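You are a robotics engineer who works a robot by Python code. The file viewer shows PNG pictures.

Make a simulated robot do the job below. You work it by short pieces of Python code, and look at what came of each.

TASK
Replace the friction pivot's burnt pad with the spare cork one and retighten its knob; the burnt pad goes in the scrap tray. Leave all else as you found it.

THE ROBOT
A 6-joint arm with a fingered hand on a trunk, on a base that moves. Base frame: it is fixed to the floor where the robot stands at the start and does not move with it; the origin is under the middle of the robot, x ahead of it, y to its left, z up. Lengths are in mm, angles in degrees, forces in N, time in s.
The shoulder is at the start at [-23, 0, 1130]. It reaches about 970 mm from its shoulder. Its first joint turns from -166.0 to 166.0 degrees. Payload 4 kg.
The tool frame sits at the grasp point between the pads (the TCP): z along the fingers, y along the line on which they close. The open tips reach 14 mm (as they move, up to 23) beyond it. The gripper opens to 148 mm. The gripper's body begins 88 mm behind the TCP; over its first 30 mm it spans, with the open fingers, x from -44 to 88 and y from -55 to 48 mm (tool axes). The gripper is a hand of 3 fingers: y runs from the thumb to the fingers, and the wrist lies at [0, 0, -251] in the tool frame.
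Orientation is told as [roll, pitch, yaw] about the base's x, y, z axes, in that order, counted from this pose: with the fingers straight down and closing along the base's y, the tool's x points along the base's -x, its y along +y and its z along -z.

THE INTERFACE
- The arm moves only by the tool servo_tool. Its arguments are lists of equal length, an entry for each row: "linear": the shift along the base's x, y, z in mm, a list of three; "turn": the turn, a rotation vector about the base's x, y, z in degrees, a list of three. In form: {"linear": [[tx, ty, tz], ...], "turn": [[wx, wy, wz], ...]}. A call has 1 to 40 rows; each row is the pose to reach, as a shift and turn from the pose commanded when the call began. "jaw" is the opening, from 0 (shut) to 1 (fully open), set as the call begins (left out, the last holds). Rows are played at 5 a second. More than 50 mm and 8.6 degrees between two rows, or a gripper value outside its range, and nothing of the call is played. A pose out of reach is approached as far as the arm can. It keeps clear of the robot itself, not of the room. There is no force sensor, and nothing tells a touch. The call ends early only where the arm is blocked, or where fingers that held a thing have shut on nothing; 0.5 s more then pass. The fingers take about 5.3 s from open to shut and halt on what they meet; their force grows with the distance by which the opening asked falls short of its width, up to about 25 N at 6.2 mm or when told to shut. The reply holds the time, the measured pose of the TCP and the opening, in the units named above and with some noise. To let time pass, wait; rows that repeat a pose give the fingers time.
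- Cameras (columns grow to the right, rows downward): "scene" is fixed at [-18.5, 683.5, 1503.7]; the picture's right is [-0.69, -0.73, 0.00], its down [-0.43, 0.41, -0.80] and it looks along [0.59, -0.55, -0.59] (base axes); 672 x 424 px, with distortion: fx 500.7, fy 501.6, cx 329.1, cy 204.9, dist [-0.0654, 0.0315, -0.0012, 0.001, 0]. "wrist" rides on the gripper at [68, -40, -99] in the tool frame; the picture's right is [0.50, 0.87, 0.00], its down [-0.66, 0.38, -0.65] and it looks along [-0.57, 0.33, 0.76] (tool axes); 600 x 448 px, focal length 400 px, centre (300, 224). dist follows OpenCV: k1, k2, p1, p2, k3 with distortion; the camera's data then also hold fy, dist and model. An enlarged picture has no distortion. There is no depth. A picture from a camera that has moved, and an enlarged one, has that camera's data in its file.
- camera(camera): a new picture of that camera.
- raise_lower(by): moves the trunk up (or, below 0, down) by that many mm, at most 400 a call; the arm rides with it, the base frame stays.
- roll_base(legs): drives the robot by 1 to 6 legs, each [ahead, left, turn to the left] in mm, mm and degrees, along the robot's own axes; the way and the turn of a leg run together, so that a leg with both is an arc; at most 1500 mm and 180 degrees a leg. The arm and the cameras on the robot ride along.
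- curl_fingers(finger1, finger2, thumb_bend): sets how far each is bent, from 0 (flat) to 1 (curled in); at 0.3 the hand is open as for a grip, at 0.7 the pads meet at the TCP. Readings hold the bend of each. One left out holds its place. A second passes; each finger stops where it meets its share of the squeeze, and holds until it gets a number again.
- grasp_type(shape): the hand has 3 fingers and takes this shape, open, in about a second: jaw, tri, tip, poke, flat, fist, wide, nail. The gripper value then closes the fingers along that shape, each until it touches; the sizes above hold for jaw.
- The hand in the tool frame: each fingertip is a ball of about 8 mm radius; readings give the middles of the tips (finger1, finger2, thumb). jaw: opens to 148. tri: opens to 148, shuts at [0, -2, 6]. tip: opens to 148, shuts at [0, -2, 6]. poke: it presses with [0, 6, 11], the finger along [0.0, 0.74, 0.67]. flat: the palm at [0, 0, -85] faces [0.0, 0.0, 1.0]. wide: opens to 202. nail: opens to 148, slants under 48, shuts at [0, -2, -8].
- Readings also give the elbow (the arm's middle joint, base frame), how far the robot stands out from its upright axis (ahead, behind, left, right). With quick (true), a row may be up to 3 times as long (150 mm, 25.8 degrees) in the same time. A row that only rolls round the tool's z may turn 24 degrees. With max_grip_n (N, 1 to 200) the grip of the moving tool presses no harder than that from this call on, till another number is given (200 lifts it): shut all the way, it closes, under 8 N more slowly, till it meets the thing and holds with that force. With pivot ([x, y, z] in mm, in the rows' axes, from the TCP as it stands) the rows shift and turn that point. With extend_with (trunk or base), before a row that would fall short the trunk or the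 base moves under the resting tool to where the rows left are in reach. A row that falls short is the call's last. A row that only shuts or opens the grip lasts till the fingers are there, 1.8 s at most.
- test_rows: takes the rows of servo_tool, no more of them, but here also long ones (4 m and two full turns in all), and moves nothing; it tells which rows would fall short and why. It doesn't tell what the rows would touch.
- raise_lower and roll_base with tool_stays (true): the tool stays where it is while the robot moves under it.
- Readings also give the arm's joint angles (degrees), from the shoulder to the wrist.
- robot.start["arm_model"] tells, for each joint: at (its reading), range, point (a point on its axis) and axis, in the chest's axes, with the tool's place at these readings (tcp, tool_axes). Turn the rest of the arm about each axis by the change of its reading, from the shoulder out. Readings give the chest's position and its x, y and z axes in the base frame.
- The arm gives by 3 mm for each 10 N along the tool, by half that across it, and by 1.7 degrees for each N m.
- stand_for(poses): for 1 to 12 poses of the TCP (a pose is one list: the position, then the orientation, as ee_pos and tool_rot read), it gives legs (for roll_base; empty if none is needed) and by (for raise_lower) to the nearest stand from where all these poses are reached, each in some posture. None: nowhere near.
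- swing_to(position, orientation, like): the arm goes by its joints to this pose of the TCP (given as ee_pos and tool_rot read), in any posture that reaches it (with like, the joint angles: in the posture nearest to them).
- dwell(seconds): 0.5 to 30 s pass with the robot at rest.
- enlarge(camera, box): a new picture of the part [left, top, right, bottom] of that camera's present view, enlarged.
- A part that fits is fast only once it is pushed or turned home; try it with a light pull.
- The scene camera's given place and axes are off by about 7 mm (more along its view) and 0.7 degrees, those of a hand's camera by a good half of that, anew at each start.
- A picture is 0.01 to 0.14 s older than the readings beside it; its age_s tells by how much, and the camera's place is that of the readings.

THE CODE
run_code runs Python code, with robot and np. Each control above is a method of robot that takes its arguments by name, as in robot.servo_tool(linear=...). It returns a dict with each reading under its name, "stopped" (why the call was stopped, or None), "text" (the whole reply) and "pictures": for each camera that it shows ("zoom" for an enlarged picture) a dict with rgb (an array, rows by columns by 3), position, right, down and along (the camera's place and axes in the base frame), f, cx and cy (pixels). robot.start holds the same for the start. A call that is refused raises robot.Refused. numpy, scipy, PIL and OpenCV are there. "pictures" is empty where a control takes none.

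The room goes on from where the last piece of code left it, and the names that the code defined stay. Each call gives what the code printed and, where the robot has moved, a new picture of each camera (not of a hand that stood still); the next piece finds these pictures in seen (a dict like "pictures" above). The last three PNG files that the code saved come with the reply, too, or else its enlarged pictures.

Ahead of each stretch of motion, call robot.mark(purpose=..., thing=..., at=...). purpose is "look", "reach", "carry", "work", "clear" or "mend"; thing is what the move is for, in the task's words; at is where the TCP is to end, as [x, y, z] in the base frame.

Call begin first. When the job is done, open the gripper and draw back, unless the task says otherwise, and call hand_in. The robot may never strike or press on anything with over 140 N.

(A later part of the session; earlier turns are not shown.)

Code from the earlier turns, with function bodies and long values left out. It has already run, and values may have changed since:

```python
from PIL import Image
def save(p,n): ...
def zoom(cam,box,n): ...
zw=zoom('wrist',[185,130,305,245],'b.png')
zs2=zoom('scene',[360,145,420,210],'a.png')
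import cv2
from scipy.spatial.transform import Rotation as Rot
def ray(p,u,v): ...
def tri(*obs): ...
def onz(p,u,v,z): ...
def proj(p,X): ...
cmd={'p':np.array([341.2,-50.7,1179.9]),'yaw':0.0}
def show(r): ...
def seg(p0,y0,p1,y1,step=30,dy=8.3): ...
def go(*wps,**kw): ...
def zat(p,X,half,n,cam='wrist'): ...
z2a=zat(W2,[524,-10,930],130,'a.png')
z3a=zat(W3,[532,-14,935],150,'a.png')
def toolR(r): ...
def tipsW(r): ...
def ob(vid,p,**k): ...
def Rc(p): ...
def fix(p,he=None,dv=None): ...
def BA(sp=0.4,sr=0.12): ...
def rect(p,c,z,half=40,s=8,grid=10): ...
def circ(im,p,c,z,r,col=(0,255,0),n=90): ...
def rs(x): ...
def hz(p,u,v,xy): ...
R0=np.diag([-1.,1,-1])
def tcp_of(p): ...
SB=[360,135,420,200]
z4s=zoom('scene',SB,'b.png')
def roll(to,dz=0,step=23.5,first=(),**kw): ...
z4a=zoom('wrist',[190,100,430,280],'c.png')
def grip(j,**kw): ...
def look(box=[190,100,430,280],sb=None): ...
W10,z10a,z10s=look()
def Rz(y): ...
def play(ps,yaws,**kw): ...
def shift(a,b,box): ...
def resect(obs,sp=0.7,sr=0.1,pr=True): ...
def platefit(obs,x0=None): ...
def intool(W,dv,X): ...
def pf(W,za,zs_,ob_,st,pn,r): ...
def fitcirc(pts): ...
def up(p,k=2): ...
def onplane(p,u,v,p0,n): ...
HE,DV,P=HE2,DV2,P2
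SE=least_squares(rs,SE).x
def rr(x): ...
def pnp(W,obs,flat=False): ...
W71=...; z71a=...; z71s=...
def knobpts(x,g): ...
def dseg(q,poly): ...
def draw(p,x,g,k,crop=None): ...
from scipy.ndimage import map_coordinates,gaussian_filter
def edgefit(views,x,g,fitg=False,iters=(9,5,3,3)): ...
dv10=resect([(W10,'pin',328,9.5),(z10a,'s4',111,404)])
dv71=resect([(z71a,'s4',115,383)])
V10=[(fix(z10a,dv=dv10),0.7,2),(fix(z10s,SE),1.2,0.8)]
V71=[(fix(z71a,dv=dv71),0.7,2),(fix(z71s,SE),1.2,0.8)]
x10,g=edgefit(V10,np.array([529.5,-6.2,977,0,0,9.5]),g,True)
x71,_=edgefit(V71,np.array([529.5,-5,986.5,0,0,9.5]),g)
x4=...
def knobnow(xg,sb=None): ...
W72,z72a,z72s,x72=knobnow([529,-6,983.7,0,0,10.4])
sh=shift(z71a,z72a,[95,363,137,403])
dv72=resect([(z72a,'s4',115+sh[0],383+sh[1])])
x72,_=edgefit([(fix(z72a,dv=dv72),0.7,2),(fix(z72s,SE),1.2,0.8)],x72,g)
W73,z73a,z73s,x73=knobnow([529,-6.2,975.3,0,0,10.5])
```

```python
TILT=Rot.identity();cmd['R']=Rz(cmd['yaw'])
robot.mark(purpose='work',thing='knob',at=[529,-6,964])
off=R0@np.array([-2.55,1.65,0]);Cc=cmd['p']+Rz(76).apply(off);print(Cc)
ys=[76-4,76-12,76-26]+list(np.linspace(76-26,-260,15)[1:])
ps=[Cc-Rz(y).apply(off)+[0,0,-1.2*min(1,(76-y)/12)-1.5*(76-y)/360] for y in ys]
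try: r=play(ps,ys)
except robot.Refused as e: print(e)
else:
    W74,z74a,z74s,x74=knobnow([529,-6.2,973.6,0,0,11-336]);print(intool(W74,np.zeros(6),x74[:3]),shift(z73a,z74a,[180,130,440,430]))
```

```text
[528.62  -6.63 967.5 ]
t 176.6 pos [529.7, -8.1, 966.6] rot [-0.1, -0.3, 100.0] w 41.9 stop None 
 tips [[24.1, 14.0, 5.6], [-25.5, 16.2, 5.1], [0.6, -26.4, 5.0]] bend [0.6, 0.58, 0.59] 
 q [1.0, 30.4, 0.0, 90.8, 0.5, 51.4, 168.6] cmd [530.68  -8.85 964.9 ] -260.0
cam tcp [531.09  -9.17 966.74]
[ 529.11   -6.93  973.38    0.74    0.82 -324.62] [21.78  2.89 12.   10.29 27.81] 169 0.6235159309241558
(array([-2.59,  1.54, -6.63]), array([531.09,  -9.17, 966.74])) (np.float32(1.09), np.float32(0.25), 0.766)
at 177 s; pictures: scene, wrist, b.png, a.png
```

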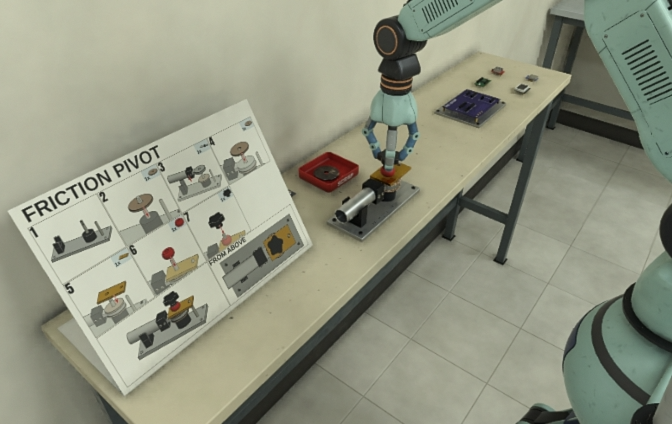

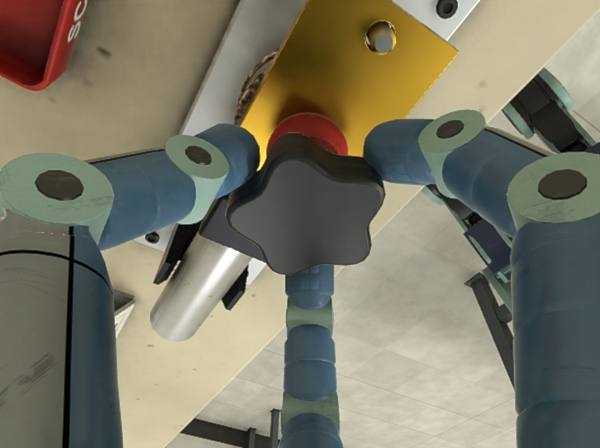

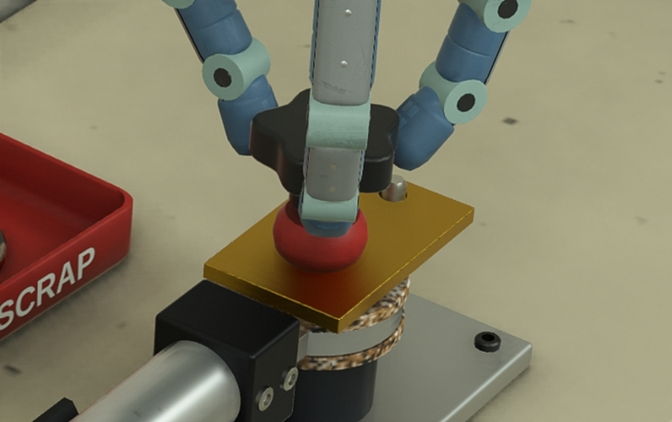

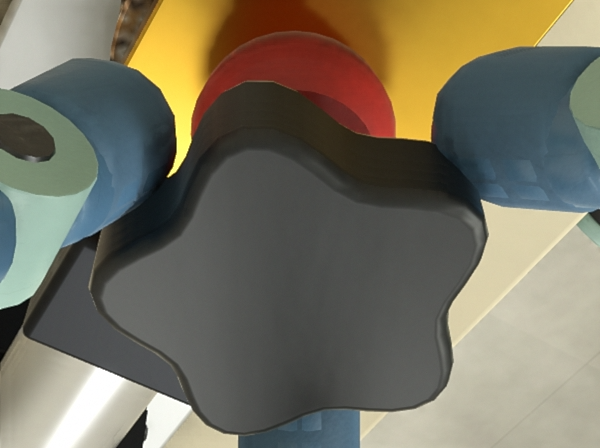

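```python
def back(z,to=76):
    grip(0.44)
    ys=list(np.linspace(cmd['yaw'],to,int(np.ceil(abs(to-cmd['yaw'])/23.5))+1)[1:]);p0=cmd['p'].copy();p1=np.array([529.1,-6.5,z])
    play([p0+(p1-p0)*min(1,(i+1)/4) for i in range(len(ys))],ys)
    grip(0.0)
ang=x74[5]
back(968.0);r=roll(-260,dz=-1.7,first=(12,))
W75,z75a,z75s,x75=knobnow([529,-6.2,972,0,0,ang-336])
if x75[2]<972.7:
    back(966.5);r=roll(-260,dz=-1.7,first=(12,))
    W76,z76a,z76s,x76=knobnow([529,-6.2,970.6,0,0,ang-672])
```

```text
t 177.6 pos [529.9, -8.0, 964.8] rot [-0.1, -0.2, 100.2] w 67.1 stop None 
 tips [[35.4, 20.3, 5.8], [-34.8, 21.3, 3.8], [0.1, -40.8, 5.2]] bend [0.53, 0.52, 0.51] 
 q [1.0, 30.5, 0.0, 90.9, 0.5, 51.1, 168.5] cmd [530.68  -8.85 964.9 ] -260.0
t 181.0 pos [528.6, -4.3, 967.2] rot [0.2, -0.1, 76.3] w 67.2 stop None 
 tips [[35.4, 20.3, 5.8], [-35.0, 19.9, 4.8], [0.1, -40.8, 5.2]] bend [0.53, 0.53, 0.51] 
 q [0.6, 30.1, 0.0, 91.0, 0.2, 51.6, -167.0] cmd [529.1  -6.5 968. ] 76.0
t 183.0 pos [528.0, -4.7, 966.8] rot [0.0, 0.0, 75.9] w 43.0 stop None 
 tips [[24.2, 15.6, 4.9], [-23.8, 13.8, 4.9], [0.4, -27.8, 4.3]] bend [0.6, 0.6, 0.58] 
 q [0.5, 30.1, 0.0, 91.1, 0.2, 51.5, -166.7] cmd [529.1  -6.5 968. ] 76.0
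t 186.5 pos [527.6, -5.3, 966.3] rot [0.1, -0.1, 100.0] w 43.1 stop None 
 tips [[24.4, 14.5, 5.2], [-23.8, 13.8, 4.9], [0.4, -27.8, 4.3]] bend [0.6, 0.6, 0.58] 
 q [0.6, 30.2, 0.0, 91.3, 0.3, 51.3, 169.2] cmd [529.1  -6.5 966.3] -260.0
cam tcp [527.25  -5.49 965.47]
[ 528.45   -7.12  971.91   -0.14    0.19 -660.63] [21.78  2.89 12.   10.29 27.81] 152 0.5168140888168273
t 187.6 pos [526.8, -6.8, 965.4] rot [0.1, -0.1, 100.0] w 66.0 stop None 
 tips [[34.4, 20.0, 5.3], [-36.1, 20.9, 5.8], [0.3, -40.8, 5.7]] bend [0.52, 0.52, 0.52] 
 q [0.7, 30.3, 0.0, 91.2, 0.2, 51.4, 169.1] cmd [529.1  -6.5 966.3] -260.0
t 191.1 pos [526.8, -6.9, 965.7] rot [0.0, -0.2, 76.4] w 66.3 stop None 
 tips [[34.4, 20.0, 5.3], [-35.1, 20.4, 5.8], [0.3, -40.8, 5.7]] bend [0.52, 0.52, 0.52] 
 q [0.8, 30.1, 0.0, 91.3, 0.4, 51.1, -167.4] cmd [529.1  -6.5 966.5] 76.0
t 193.2 pos [527.3, -6.7, 964.9] rot [0.0, -0.3, 76.0] w 45.1 stop None 
 tips [[23.3, 12.7, 4.2], [-23.6, 12.9, 5.2], [0.1, -29.9, 4.4]] bend [0.6, 0.6, 0.57] 
 q [0.8, 30.2, 0.0, 91.3, 0.4, 51.0, -167.1] cmd [529.1  -6.5 966.5] 76.0
t 196.8 pos [529.7, -7.4, 964.4] rot [0.4, -0.2, 99.8] w 44.1 stop None 
 tips [[23.6, 13.9, 6.4], [-23.6, 15.1, 4.9], [0.4, -29.3, 4.8]] bend [0.59, 0.6, 0.58] 
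 q [0.7, 30.7, 0.0, 90.6, 0.3, 51.7, 169.3] cmd [529.1  -6.5 964.8] -260.0
cam tcp [531.    -5.72 963.99]
[ 529.86   -6.27  970.47    0.7     0.14 -996.83] [21.78  2.89 12.   10.29 27.81] 160 0.44815554228570714
at 197 s; pictures: scene, wrist, b.png, a.png
```

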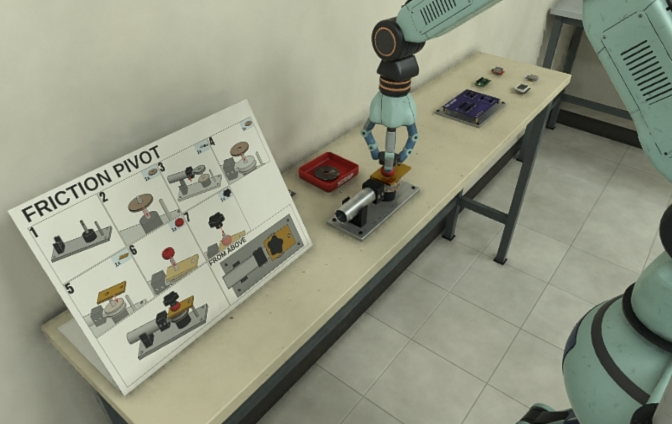

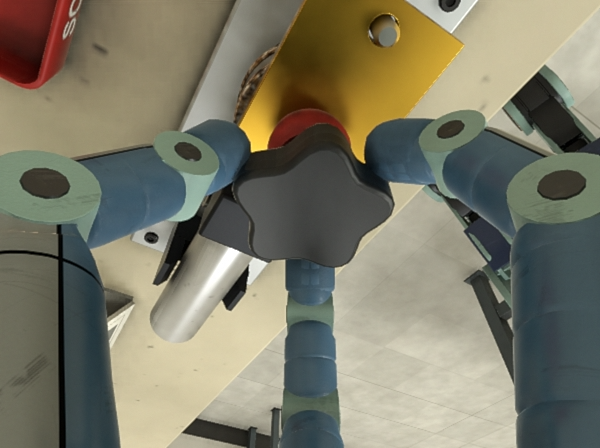

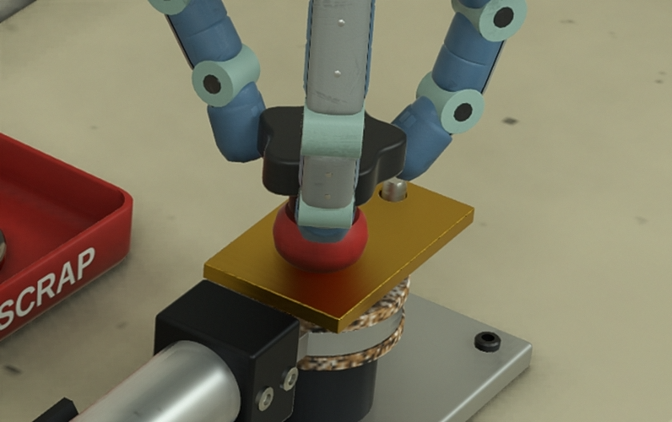

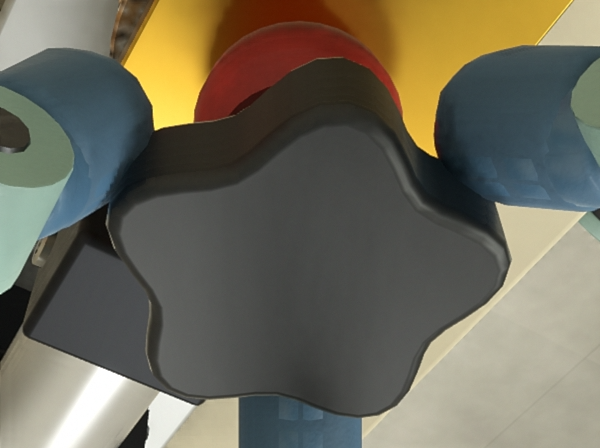

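```python
xo,_=edgefit([(fix(z4a),0.7,2),(fix(z4s,SE),1.2,0.8)],np.array([529,-6.3,968.8,0,0,62.3]),g)
back(964.5)
W77,z77a,z77s,x77=knobnow([529,-6.2,970.5,0,0,x76[5]]);save(z77a,'c.png')
r=roll(-190,dz=-1.3,first=(12,))
W78,z78a,z78s,x78=knobnow([529,-6.2,969.4,0,0,x77[5]-266]);print('lag',x78[5]-(x77[5]-266))
```

```text
[528.6   -6.89 968.8    0.3    0.43  62.28] [21.78  2.89 12.   10.29 27.81] 161 0.6199547907119978
t 198.7 pos [529.6, -7.3, 964.2] rot [0.4, -0.2, 100.0] w 64.0 stop None 
 tips [[35.4, 20.6, 6.4], [-35.2, 20.0, 6.4], [-0.1, -40.2, 5.7]] bend [0.52, 0.53, 0.53] 
 q [0.7, 30.7, 0.0, 90.7, 0.3, 51.6, 169.1] cmd [529.1  -6.5 964.8] -260.0
t 202.1 pos [527.9, -6.3, 963.5] rot [0.2, -0.2, 76.1] w 64.0 stop None 
 tips [[35.4, 20.6, 6.4], [-35.2, 20.0, 6.4], [-0.1, -40.2, 5.7]] bend [0.52, 0.53, 0.53] 
 q [0.7, 30.5, 0.0, 91.1, 0.3, 51.3, -167.1] cmd [529.1  -6.5 964.5] 76.0
t 203.8 pos [528.0, -7.5, 962.1] rot [0.3, 0.0, 75.9] w 42.1 stop None 
 tips [[25.0, 15.5, 4.5], [-24.2, 14.6, 4.9], [-0.5, -27.2, 4.6]] bend [0.59, 0.59, 0.59] 
 q [0.8, 30.6, 0.0, 91.1, 0.3, 51.1, -166.9] cmd [529.1  -6.5 964.5] 76.0
cam tcp [529.61  -7.21 962.39]
[ 529.29   -6.61  970.48    0.25    0.05 -996.47] [21.78  2.89 12.   10.29 27.81] 207 0.35942632271130504
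t 206.7 pos [530.6, -7.1, 960.8] rot [0.2, -0.3, 170.1] w 41.5 stop None 
 tips [[24.0, 14.5, 5.6], [-24.2, 14.6, 4.9], [-0.5, -27.2, 4.6]] bend [0.59, 0.59, 0.59] 
 q [0.6, 30.9, 0.0, 90.8, -0.1, 51.3, 99.3] cmd [529.1  -6.5 963.2] -190.0
cam tcp [530.49  -5.13 962.13]
[  529.42    -5.61   969.63    -0.57     1.83 -1262.5 ] [21.78  2.89 12.   10.29 27.81] 163 0.916150941276848
lag -0.032162548794531176
at 207 s; pictures: scene, wrist, c.png, b.png, a.png
```

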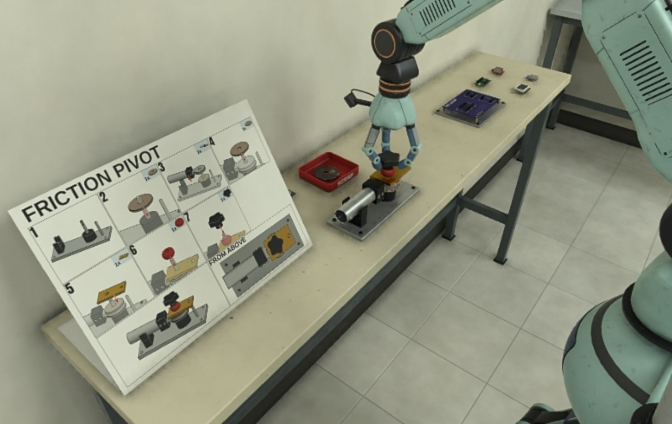

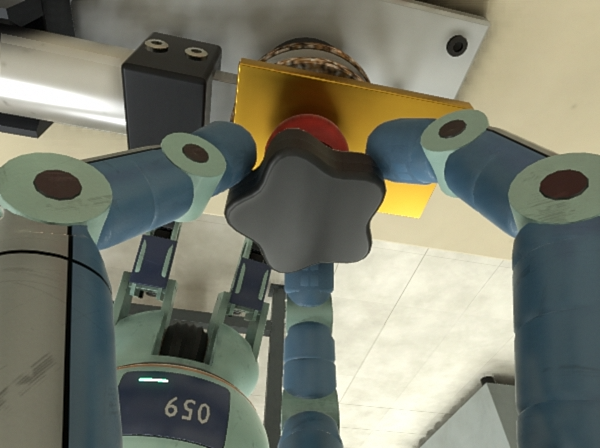

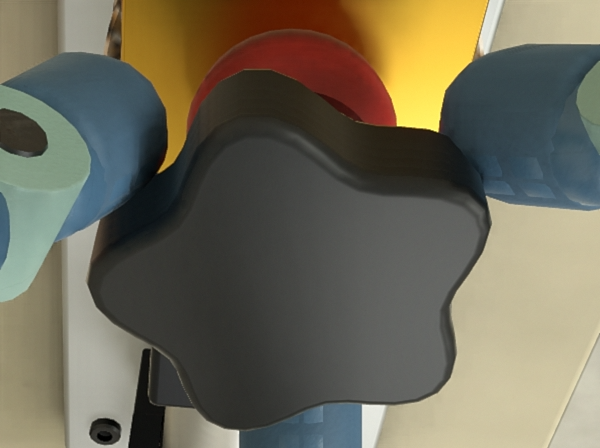

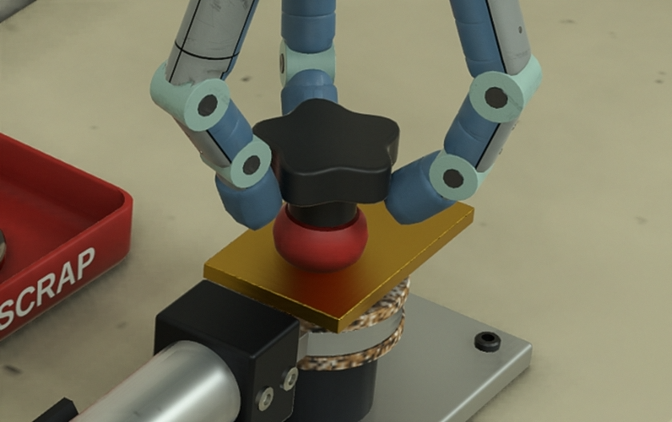

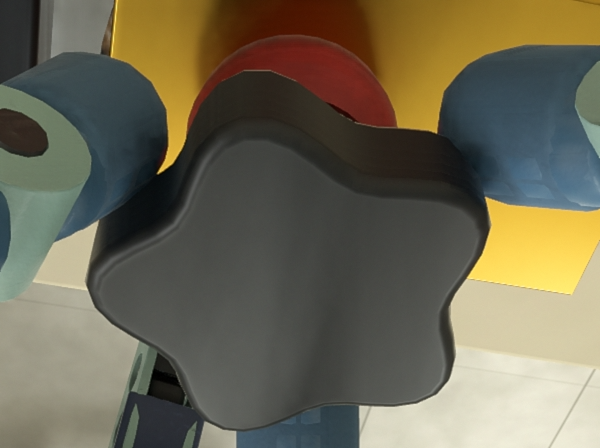

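```python
r=roll(-260,dz=-0.2,step=18)
W79,z79a,z79s,x79=knobnow([529,-6.2,969.2,0,0,x78[5]-70]);lag=x79[5]-(x77[5]-336);print('lag',lag)
if abs(lag)<3:
    back(964.0)
    W80,z80a,z80s,x80=knobnow([529,-6.2,969.1,0,0,x79[5]]);save(z80a,'c.png')
    r=roll(-14,dz=-0.4,step=13)
    W81,z81a,z81s,x81=knobnow([529,-6.2,968.8,0,0,x80[5]-90]);print('lag',x81[5]-(x80[5]-90))
```

```text
t 207.8 pos [528.7, -7.1, 961.6] rot [-0.1, 0.0, 100.1] w 41.5 stop None 
 tips [[24.9, 14.1, 4.7], [-24.3, 14.9, 4.9], [0.5, -27.0, 5.5]] bend [0.59, 0.6, 0.59] 
 q [0.7, 30.6, 0.0, 91.4, 0.1, 50.6, 169.1] cmd [529.1  -6.5 963. ] -260.0
cam tcp [529.54  -7.75 960.82]
[  529.27    -7.16   968.87     0.59     0.29 -1332.22] [21.78  2.89 12.   10.29 27.81] 176 0.4659642451792277
lag 0.2529314483140297
t 209.0 pos [528.5, -5.8, 962.2] rot [0.0, 0.0, 100.3] w 66.1 stop None 
 tips [[35.6, 21.2, 5.4], [-35.9, 20.6, 5.5], [-0.3, -41.3, 6.0]] bend [0.52, 0.53, 0.52] 
 q [0.7, 30.5, 0.0, 91.4, 0.1, 50.7, 169.0] cmd [529.1  -6.5 963. ] -260.0
t 212.5 pos [527.3, -6.0, 963.7] rot [0.1, 0.0, 76.1] w 65.7 stop None 
 tips [[35.5, 20.8, 5.7], [-35.9, 20.6, 5.5], [-0.3, -41.3, 6.0]] bend [0.52, 0.53, 0.52] 
 q [0.7, 30.4, 0.0, 91.3, 0.3, 50.9, -167.0] cmd [529.1  -6.5 964. ] 76.0
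t 214.6 pos [528.4, -6.2, 961.8] rot [0.1, -0.1, 76.1] w 42.3 stop None 
 tips [[23.5, 15.4, 4.7], [-24.9, 14.8, 4.9], [0.0, -26.6, 5.6]] bend [0.6, 0.59, 0.59] 
 q [0.7, 30.5, 0.0, 91.3, 0.3, 50.8, -167.0] cmd [529.1  -6.5 964. ] 76.0
cam tcp [529.97  -6.95 961.78]
[  529.34    -7.57   968.5     -0.09    -0.14 -1332.27] [21.78  2.89 12.   10.29 27.81] 169 0.3489250629241145
t 216.4 pos [528.5, -6.7, 962.4] rot [0.2, -0.2, -13.8] w 42.3 stop None 
 tips [[23.9, 13.9, 5.5], [-24.9, 14.8, 4.9], [0.0, -26.6, 5.6]] bend [0.6, 0.59, 0.59] 
 q [0.7, 30.4, 0.0, 91.5, 0.3, 50.5, -77.0] cmd [529.1  -6.5 963.6] -14.0
cam tcp [530.15  -6.73 962.76]
[  529.8     -6.1    968.74     1.22    -0.67 -1421.47] [21.78  2.89 12.   10.29 27.81] 178 0.6994459591465573
lag 0.8004456685464447
at 216 s; pictures: scene, wrist, c.png, b.png, a.png
```

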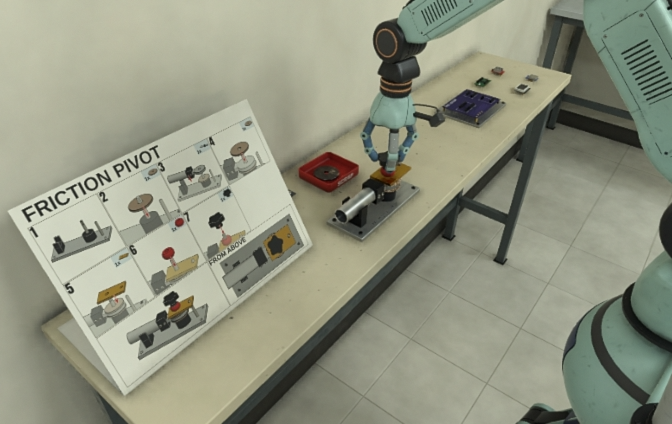

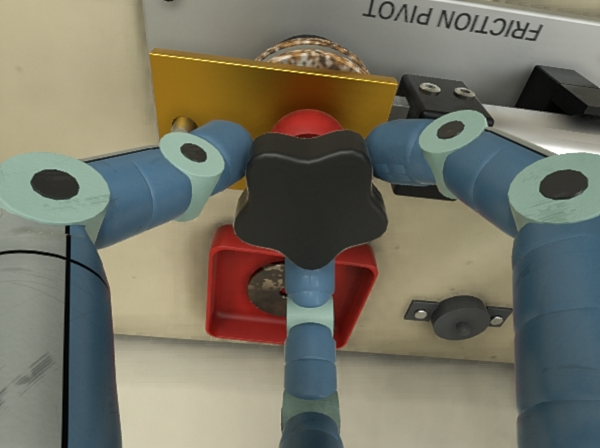

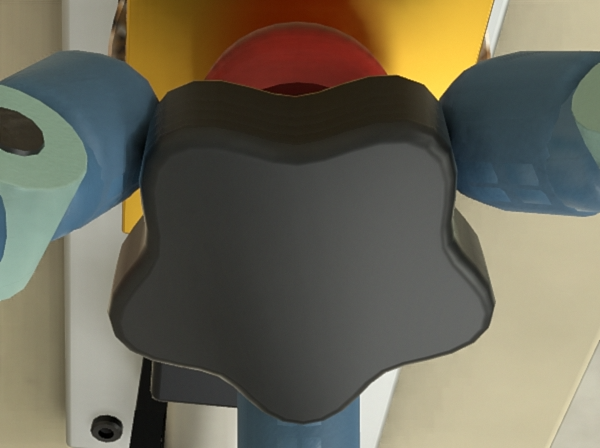

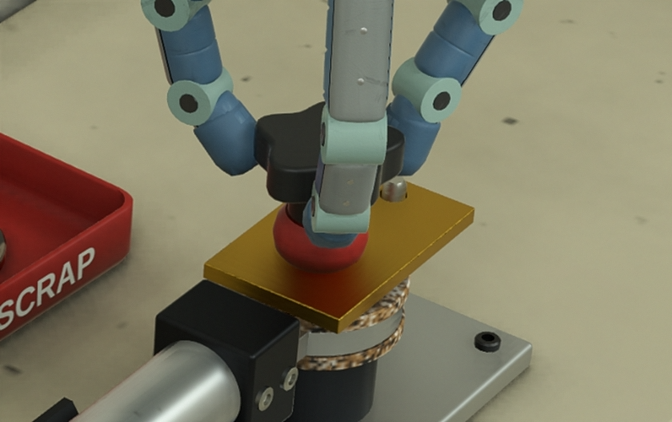

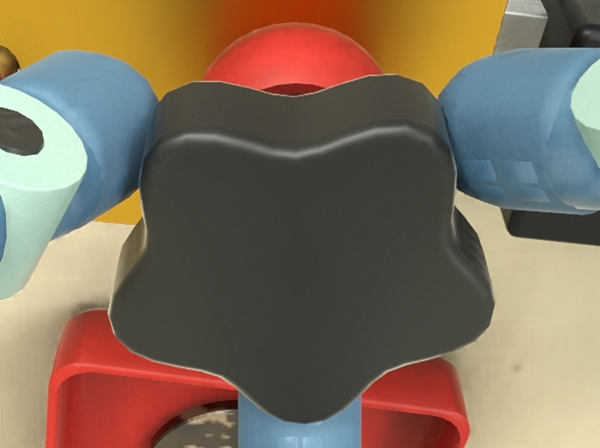

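```python
def knobangle(za,xc):
    # angle (mod 72) from the far outline of the top face in the wrist picture
    p=fix(za);G=gaussian_filter(np.log(p['rgb'].astype(float).max(2)+15),1.5);best=[]
    for a_ in np.arange(0,72,2.):
        sc=-9
        c=proj(p,knobpts(np.r_[xc[:3],0,0,a_],g)[0]);tg=np.roll(c,-1,0)-np.roll(c,1,0);n=np.stack([tg[:,1],-tg[:,0]],1);n/=np.linalg.norm(n,axis=1)[:,None]
        if ((c-c.mean(0))*n).sum()<0:n=-n
        k=n[:,1]>0.1
        for dx in range(-12,13,3):
            for dy in range(-12,13,3):
                q=c[k]+[dx,dy];o=q+3*n[k];i=q-3*n[k]
                sc=max(sc,np.mean(map_coordinates(G,o.T[::-1],order=1,mode='nearest')-map_coordinates(G,i.T[::-1],order=1,mode='nearest')))
        best.append(sc)
    return 2.*np.argmax(best)
prev=x81
def step(d):
    global prev,Wn,zna,zns
    r=roll(cmd['yaw']-d,dz=-d/240,step=8)
    Wn,zna,zns=look();a0=knobangle(zna,prev);e=prev[5]-d/2;a0=e+((a0-e+36)%72-36)
    x,_=edgefit([(fix(zna),0.7,2),(fix(zns,SE),1.2,0.8)],np.r_[prev[:3],0,0,a0],g)
    moved=prev[5]-x[5];prev=x;print('knob moved',moved,'of',d,'total lag',x[5]-(x80[5]+cmd['yaw']-76));return moved
for i in range(4):
    if step(24)<20: break
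```

```text
t 217.4 pos [528.5, -7.0, 962.3] rot [0.1, -0.4, -37.7] w 42.3 stop None 
 tips [[23.9, 13.9, 5.5], [-25.2, 15.6, 4.5], [0.0, -26.6, 5.6]] bend [0.6, 0.59, 0.59] 
 q [0.7, 30.4, 0.0, 91.6, -0.1, 50.4, -52.8] cmd [529.1  -6.5 963.5] -38.0
cam tcp [530.1   -6.94 962.86]
[  529.84    -5.97   969.24     0.17    -0.22 -1445.22] [21.78  2.89 12.   10.29 27.81] 146 0.5258161075601563
knob moved 23.745758841305587 of 24 total lag 1.0546868272408574
t 218.8 pos [528.6, -7.0, 962.5] rot [-0.2, -0.3, -61.5] w 42.4 stop None 
 tips [[23.9, 13.9, 5.5], [-24.7, 15.4, 4.2], [-0.6, -28.4, 4.6]] bend [0.6, 0.59, 0.59] 
 q [0.6, 30.5, 0.0, 91.4, -0.3, 50.7, -28.9] cmd [529.1  -6.5 963.4] -62.0
cam tcp [529.41  -7.62 962.34]
[  529.31    -6.69   968.21    -0.95    -0.28 -1468.78] [21.78  2.89 12.   10.29 27.81] 201 0.49599784943981506
knob moved 23.565047185302774 of 24 total lag 1.4896396419380835
t 219.9 pos [529.1, -7.9, 963.1] rot [-0.1, -0.3, -85.7] w 42.4 stop None 
 tips [[24.1, 12.7, 4.8], [-24.7, 15.4, 4.2], [-0.2, -28.2, 6.1]] bend [0.6, 0.59, 0.59] 
 q [0.6, 30.5, 0.0, 91.3, -0.3, 50.9, -4.8] cmd [529.1  -6.5 963.3] -86.0
cam tcp [529.2   -7.11 962.46]
[  529.42    -5.9    968.42    -0.91     0.04 -1491.32] [21.78  2.89 12.   10.29 27.81] 215 0.7031996854778562
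knob moved 22.534464108680822 of 24 total lag 2.955175533257261
t 220.9 pos [527.7, -9.3, 962.5] rot [-0.1, -0.4, -108.8] w 42.4 stop None 
 tips [[26.3, 12.0, 5.0], [-22.6, 16.2, 4.6], [-0.2, -28.2, 6.1]] bend [0.59, 0.6, 0.59] 
 q [0.6, 30.6, 0.0, 91.2, -0.3, 51.1, 18.4] cmd [529.1  -6.5 963.2] -110.0
cam tcp [529.02  -7.89 962.12]
[  529.93    -6.35   968.1     -0.76     0.02 -1511.44] [21.78  2.89 12.   10.29 27.81] 188 0.6097929319858161
knob moved 20.122788779177426 of 24 total lag 6.832386754079835
at 221 s; pictures: scene, wrist, b.png, a.png
```

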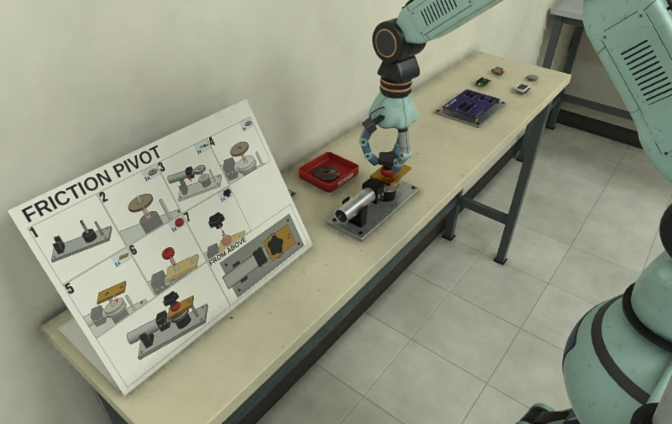

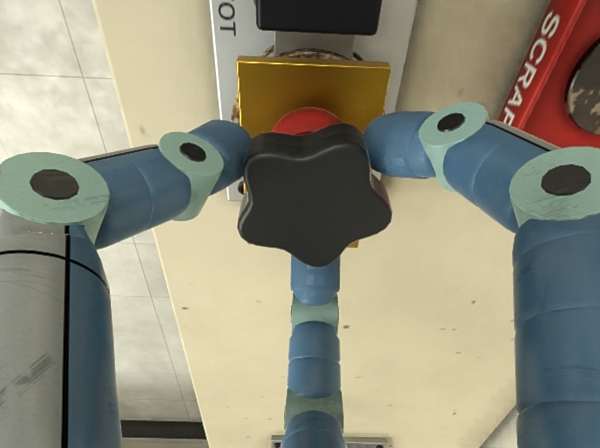

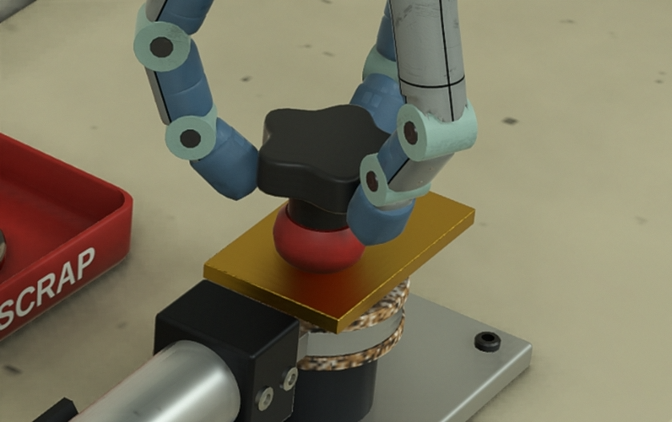

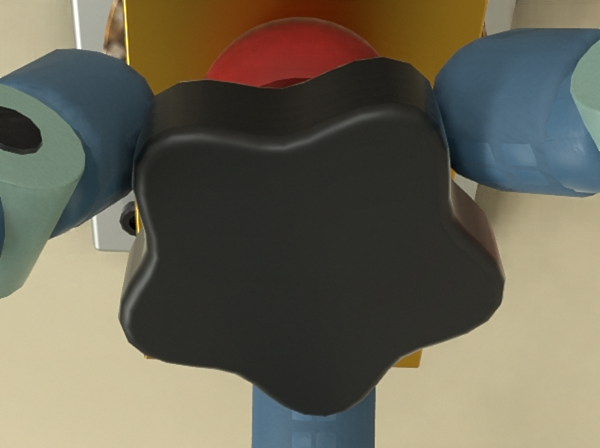

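```python
m=step(14)
```

```text
t 221.8 pos [527.3, -9.3, 962.4] rot [-0.1, -0.3, -122.7] w 42.4 stop None 
 tips [[26.3, 12.0, 5.0], [-23.1, 16.5, 4.5], [-0.2, -28.2, 6.1]] bend [0.59, 0.6, 0.59] 
 q [0.7, 30.7, 0.0, 91.1, -0.1, 51.3, 32.1] cmd [529.1   -6.5  963.14] -124.0
cam tcp [528.68  -8.02 962.1 ]
[  529.96    -6.87   967.65    -1.14    -0.48 -1523.12] [21.78  2.89 12.   10.29 27.81] 180 0.7759972352543104
knob moved 11.681163897361102 of 14 total lag 9.151222856718732
at 222 s; pictures: scene, wrist, b.png, a.png
```

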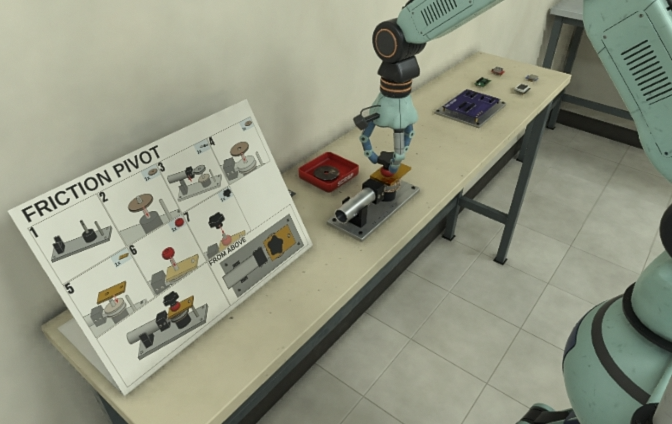

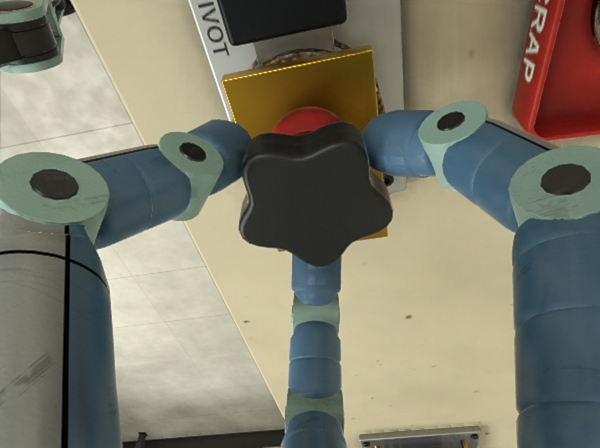

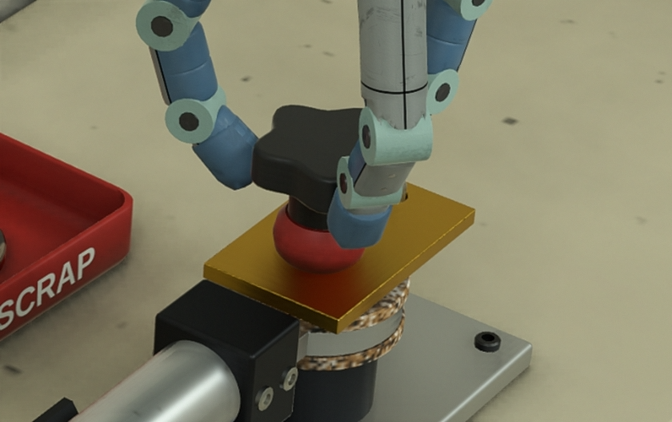

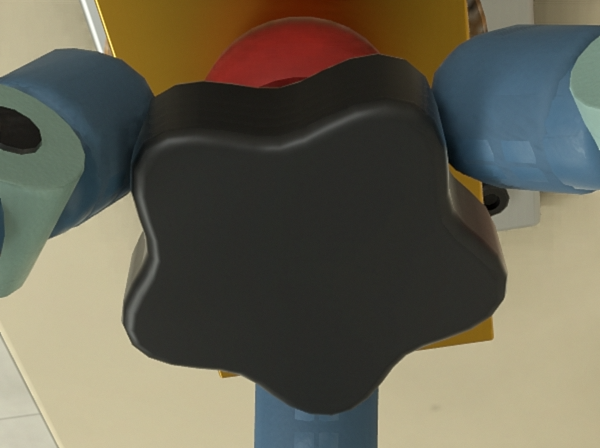

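```python
def edge_v(p,u,v0,v1):
    G=p['rgb'].astype(float).mean(2)[v0:v1,u];lo,hi=np.median(G[-3:]),np.median(G[:3]);return v0+((G-lo)/(hi-lo)).clip(0,1).sum()
zn2=zoom('scene',SB,'b.png')
for nm,p in (('orig',z4s),('now',zns),('now2',zn2)):
    print(nm,np.array([edge_v(p,u,97,114) for u in range(278,318,4)]),'plate',np.mean([edge_v(p,u,232,252) for u in range(230,240)]))
print(shift(z4s,zns,[268,98,318,130]),shift(z4s,zns,[465,325,510,360]))
Image.fromarray(np.hstack([cv2.resize(p['rgb'][90:290,235:415],None,fx=4,fy=4,interpolation=cv2.INTER_CUBIC) for p in (z4s,zns)])).save('a.png')
```

```text
orig [107.39 105.61 105.   104.62 104.94 104.96 105.57 106.23 106.95 107.88] plate 239.5568975696674
now [108.45 106.19 105.46 104.86 104.97 105.23 105.67 106.42 107.29 108.12] plate 240.08477929449919
now2 [108.51 106.21 105.51 104.91 104.95 105.24 105.64 106.48 107.27 108.1 ] plate 240.0326168422357
(np.float32(1.71), np.float32(0.33), 0.969) (np.float32(0.01), np.float32(-0.01), 1.0)
at 222 s; pictures: b.png, a.png
```

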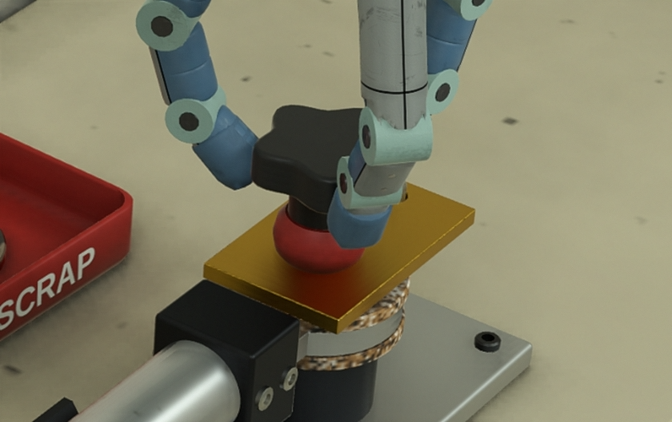

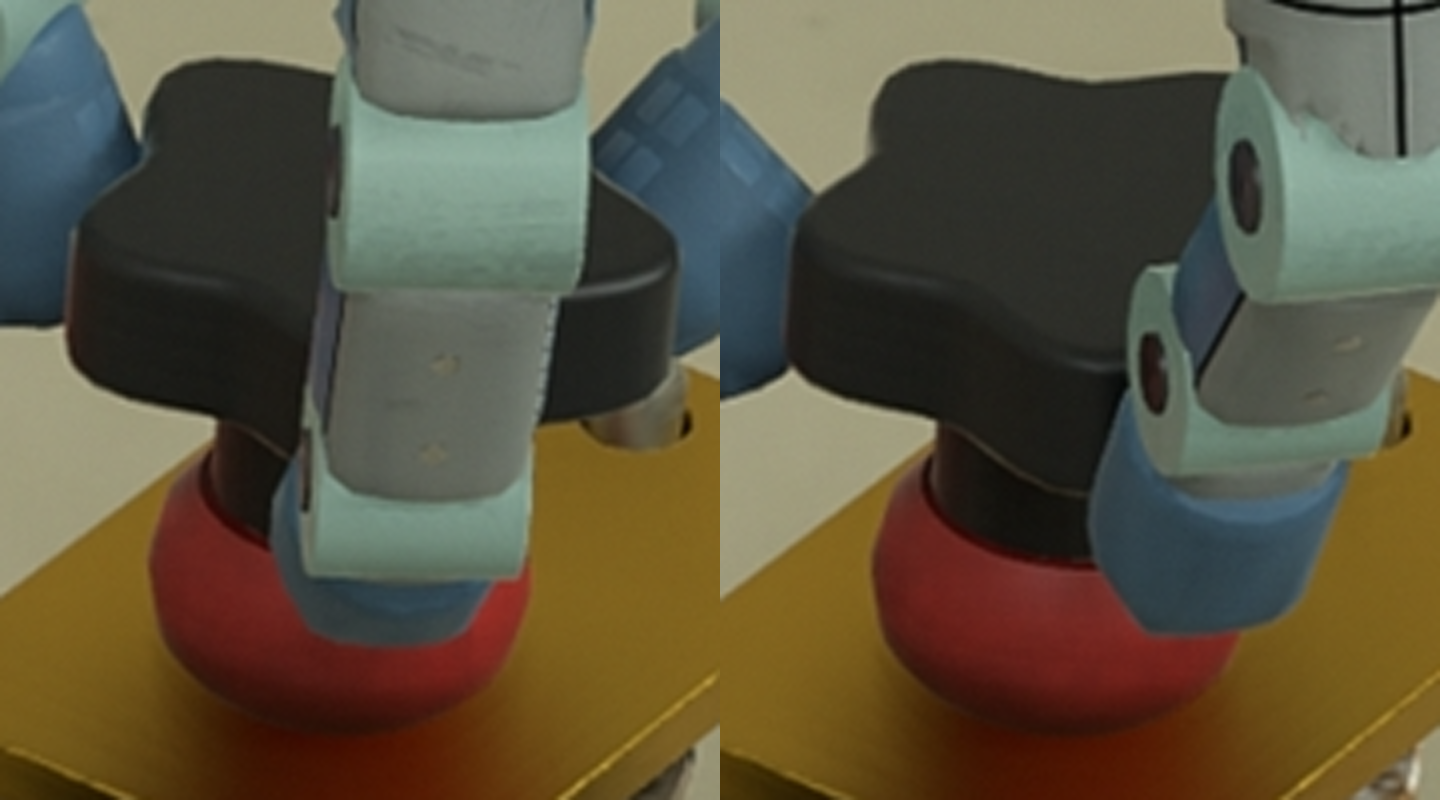

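```python
m=step(16)
```

```text
t 222.7 pos [526.7, -7.4, 962.6] rot [-0.1, -0.4, -138.0] w 42.4 stop None 
 tips [[27.7, 10.6, 4.7], [-22.4, 17.2, 5.1], [-0.2, -28.2, 6.1]] bend [0.59, 0.6, 0.59] 
 q [0.7, 30.6, 0.0, 91.2, -0.2, 51.2, 47.4] cmd [529.1   -6.5  963.07] -140.0
cam tcp [527.59  -8.28 963.05]
[  529.52    -7.01   968.27    -2.02     0.69 -1536.26] [21.78  2.89 12.   10.29 27.81] 172 0.7339006823766061
knob moved 13.142627461876828 of 16 total lag 12.008595394841905
at 223 s; pictures: scene, wrist, b.png, a.png
```

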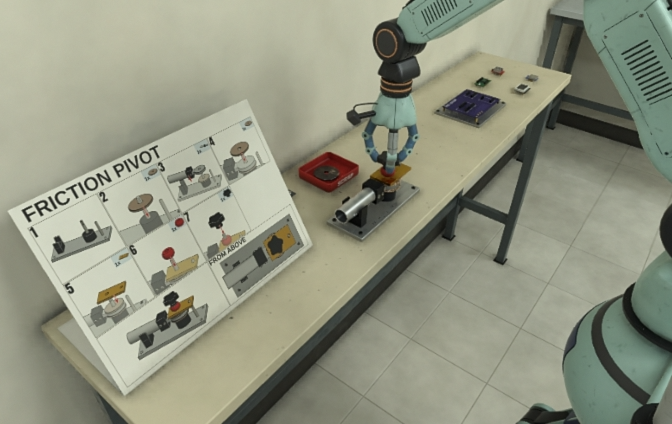

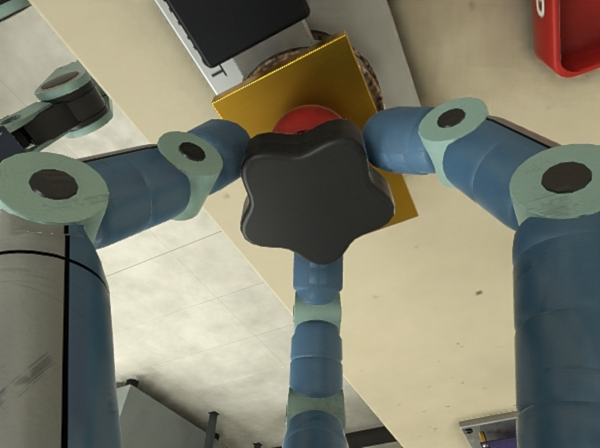

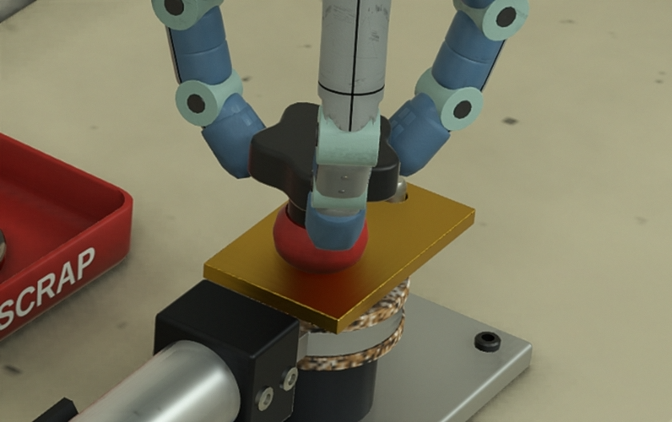

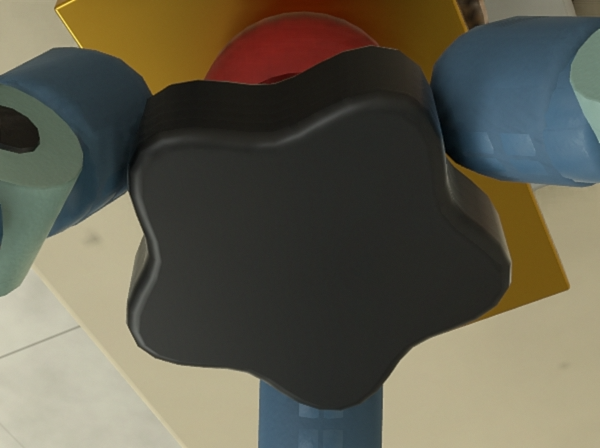

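```python
robot.mark(purpose='clear',thing='knob',at=[440,-30,1110])
r=grip(0.5)
r=go(([529.1,-6.5,1000],None,13),([515,-10,1045],-120,25),([440,-30,1110],-45,25),jaw=1.0)
Wf=robot.camera(camera='wrist')['pictures']['wrist']
zf1=zoom('scene',[360,145,420,210],'a.png');zf2=zoom('scene',[322,140,434,245],'b.png');zf3=zat(Wf,[529,-6,925],110,'c.png')
xf,_=edgefit([(fix(zf3),0.7,2),(fix(zf1,SE),1.2,0.8)],np.r_[529,-6.2,968.5,0,0,prev[5]],g)
```

```text
t 224.6 pos [527.7, -5.9, 961.8] rot [0.1, -0.3, -139.8] w 74.5 stop None 
 tips [[39.3, 22.4, 5.7], [-39.4, 22.7, 5.8], [-0.1, -45.8, 5.6]] bend [0.5, 0.5, 0.5] 
 q [0.6, 30.7, 0.0, 91.1, -0.2, 51.0, 49.3] cmd [529.1   -6.5  963.07] -140.0
t 228.2 pos [438.4, -29.9, 1110.1] rot [0.0, -0.3, -45.0] w 146.8 stop None 
 tips [[70.7, 40.6, 5.8], [-70.9, 41.6, 6.6], [-0.5, -81.6, 5.6]] bend [0.3, 0.3, 0.31] 
 q [3.8, 8.0, 0.0, 101.2, 0.3, 63.2, -48.9] cmd [ 440.  -30. 1110.] -45.0
[  528.71    -5.16   969.39    -0.51     0.34 -1535.36] [21.78  2.89 12.   10.29 27.81] 245 0.9678743122482842
at 228 s; pictures: scene, wrist, a.png, b.png, c.png
```

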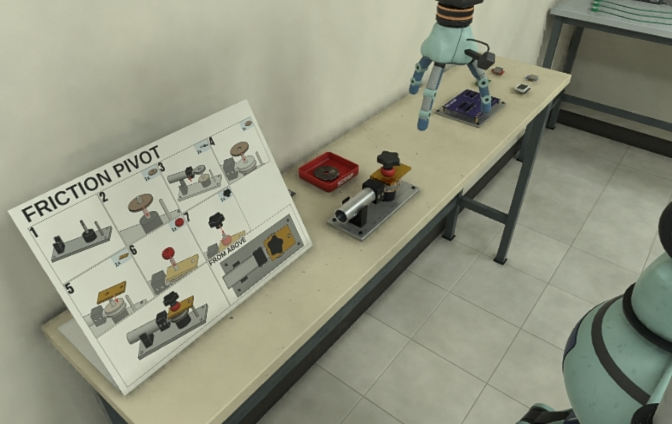

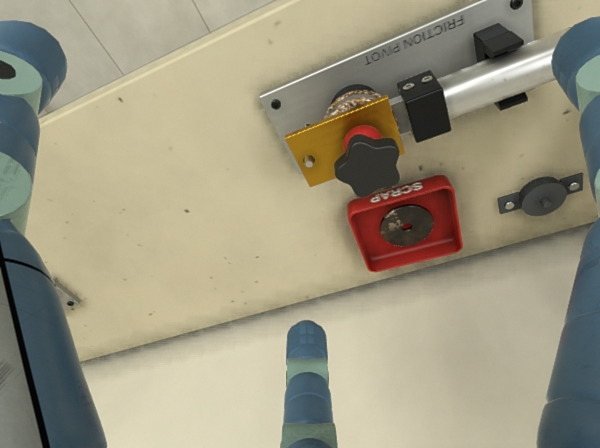

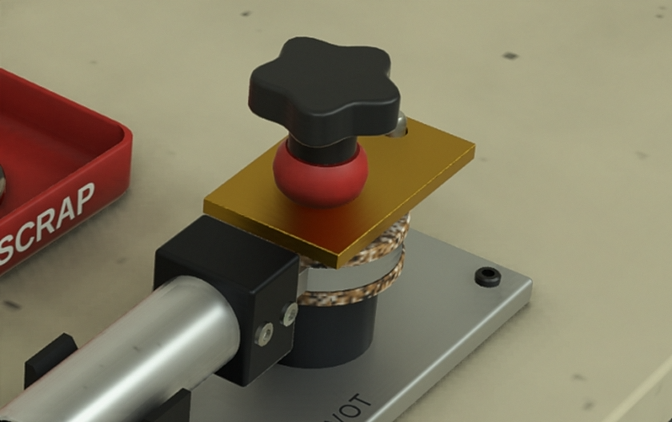

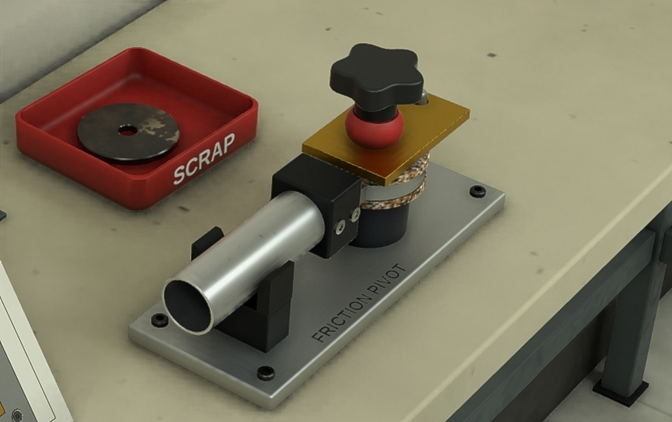

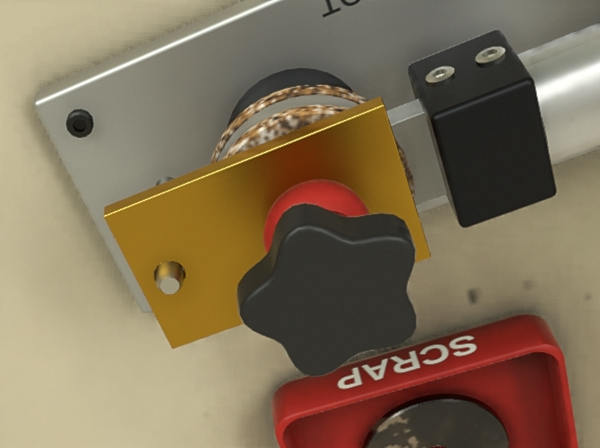

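Request:
hand_in()

```text
Handed in.
```

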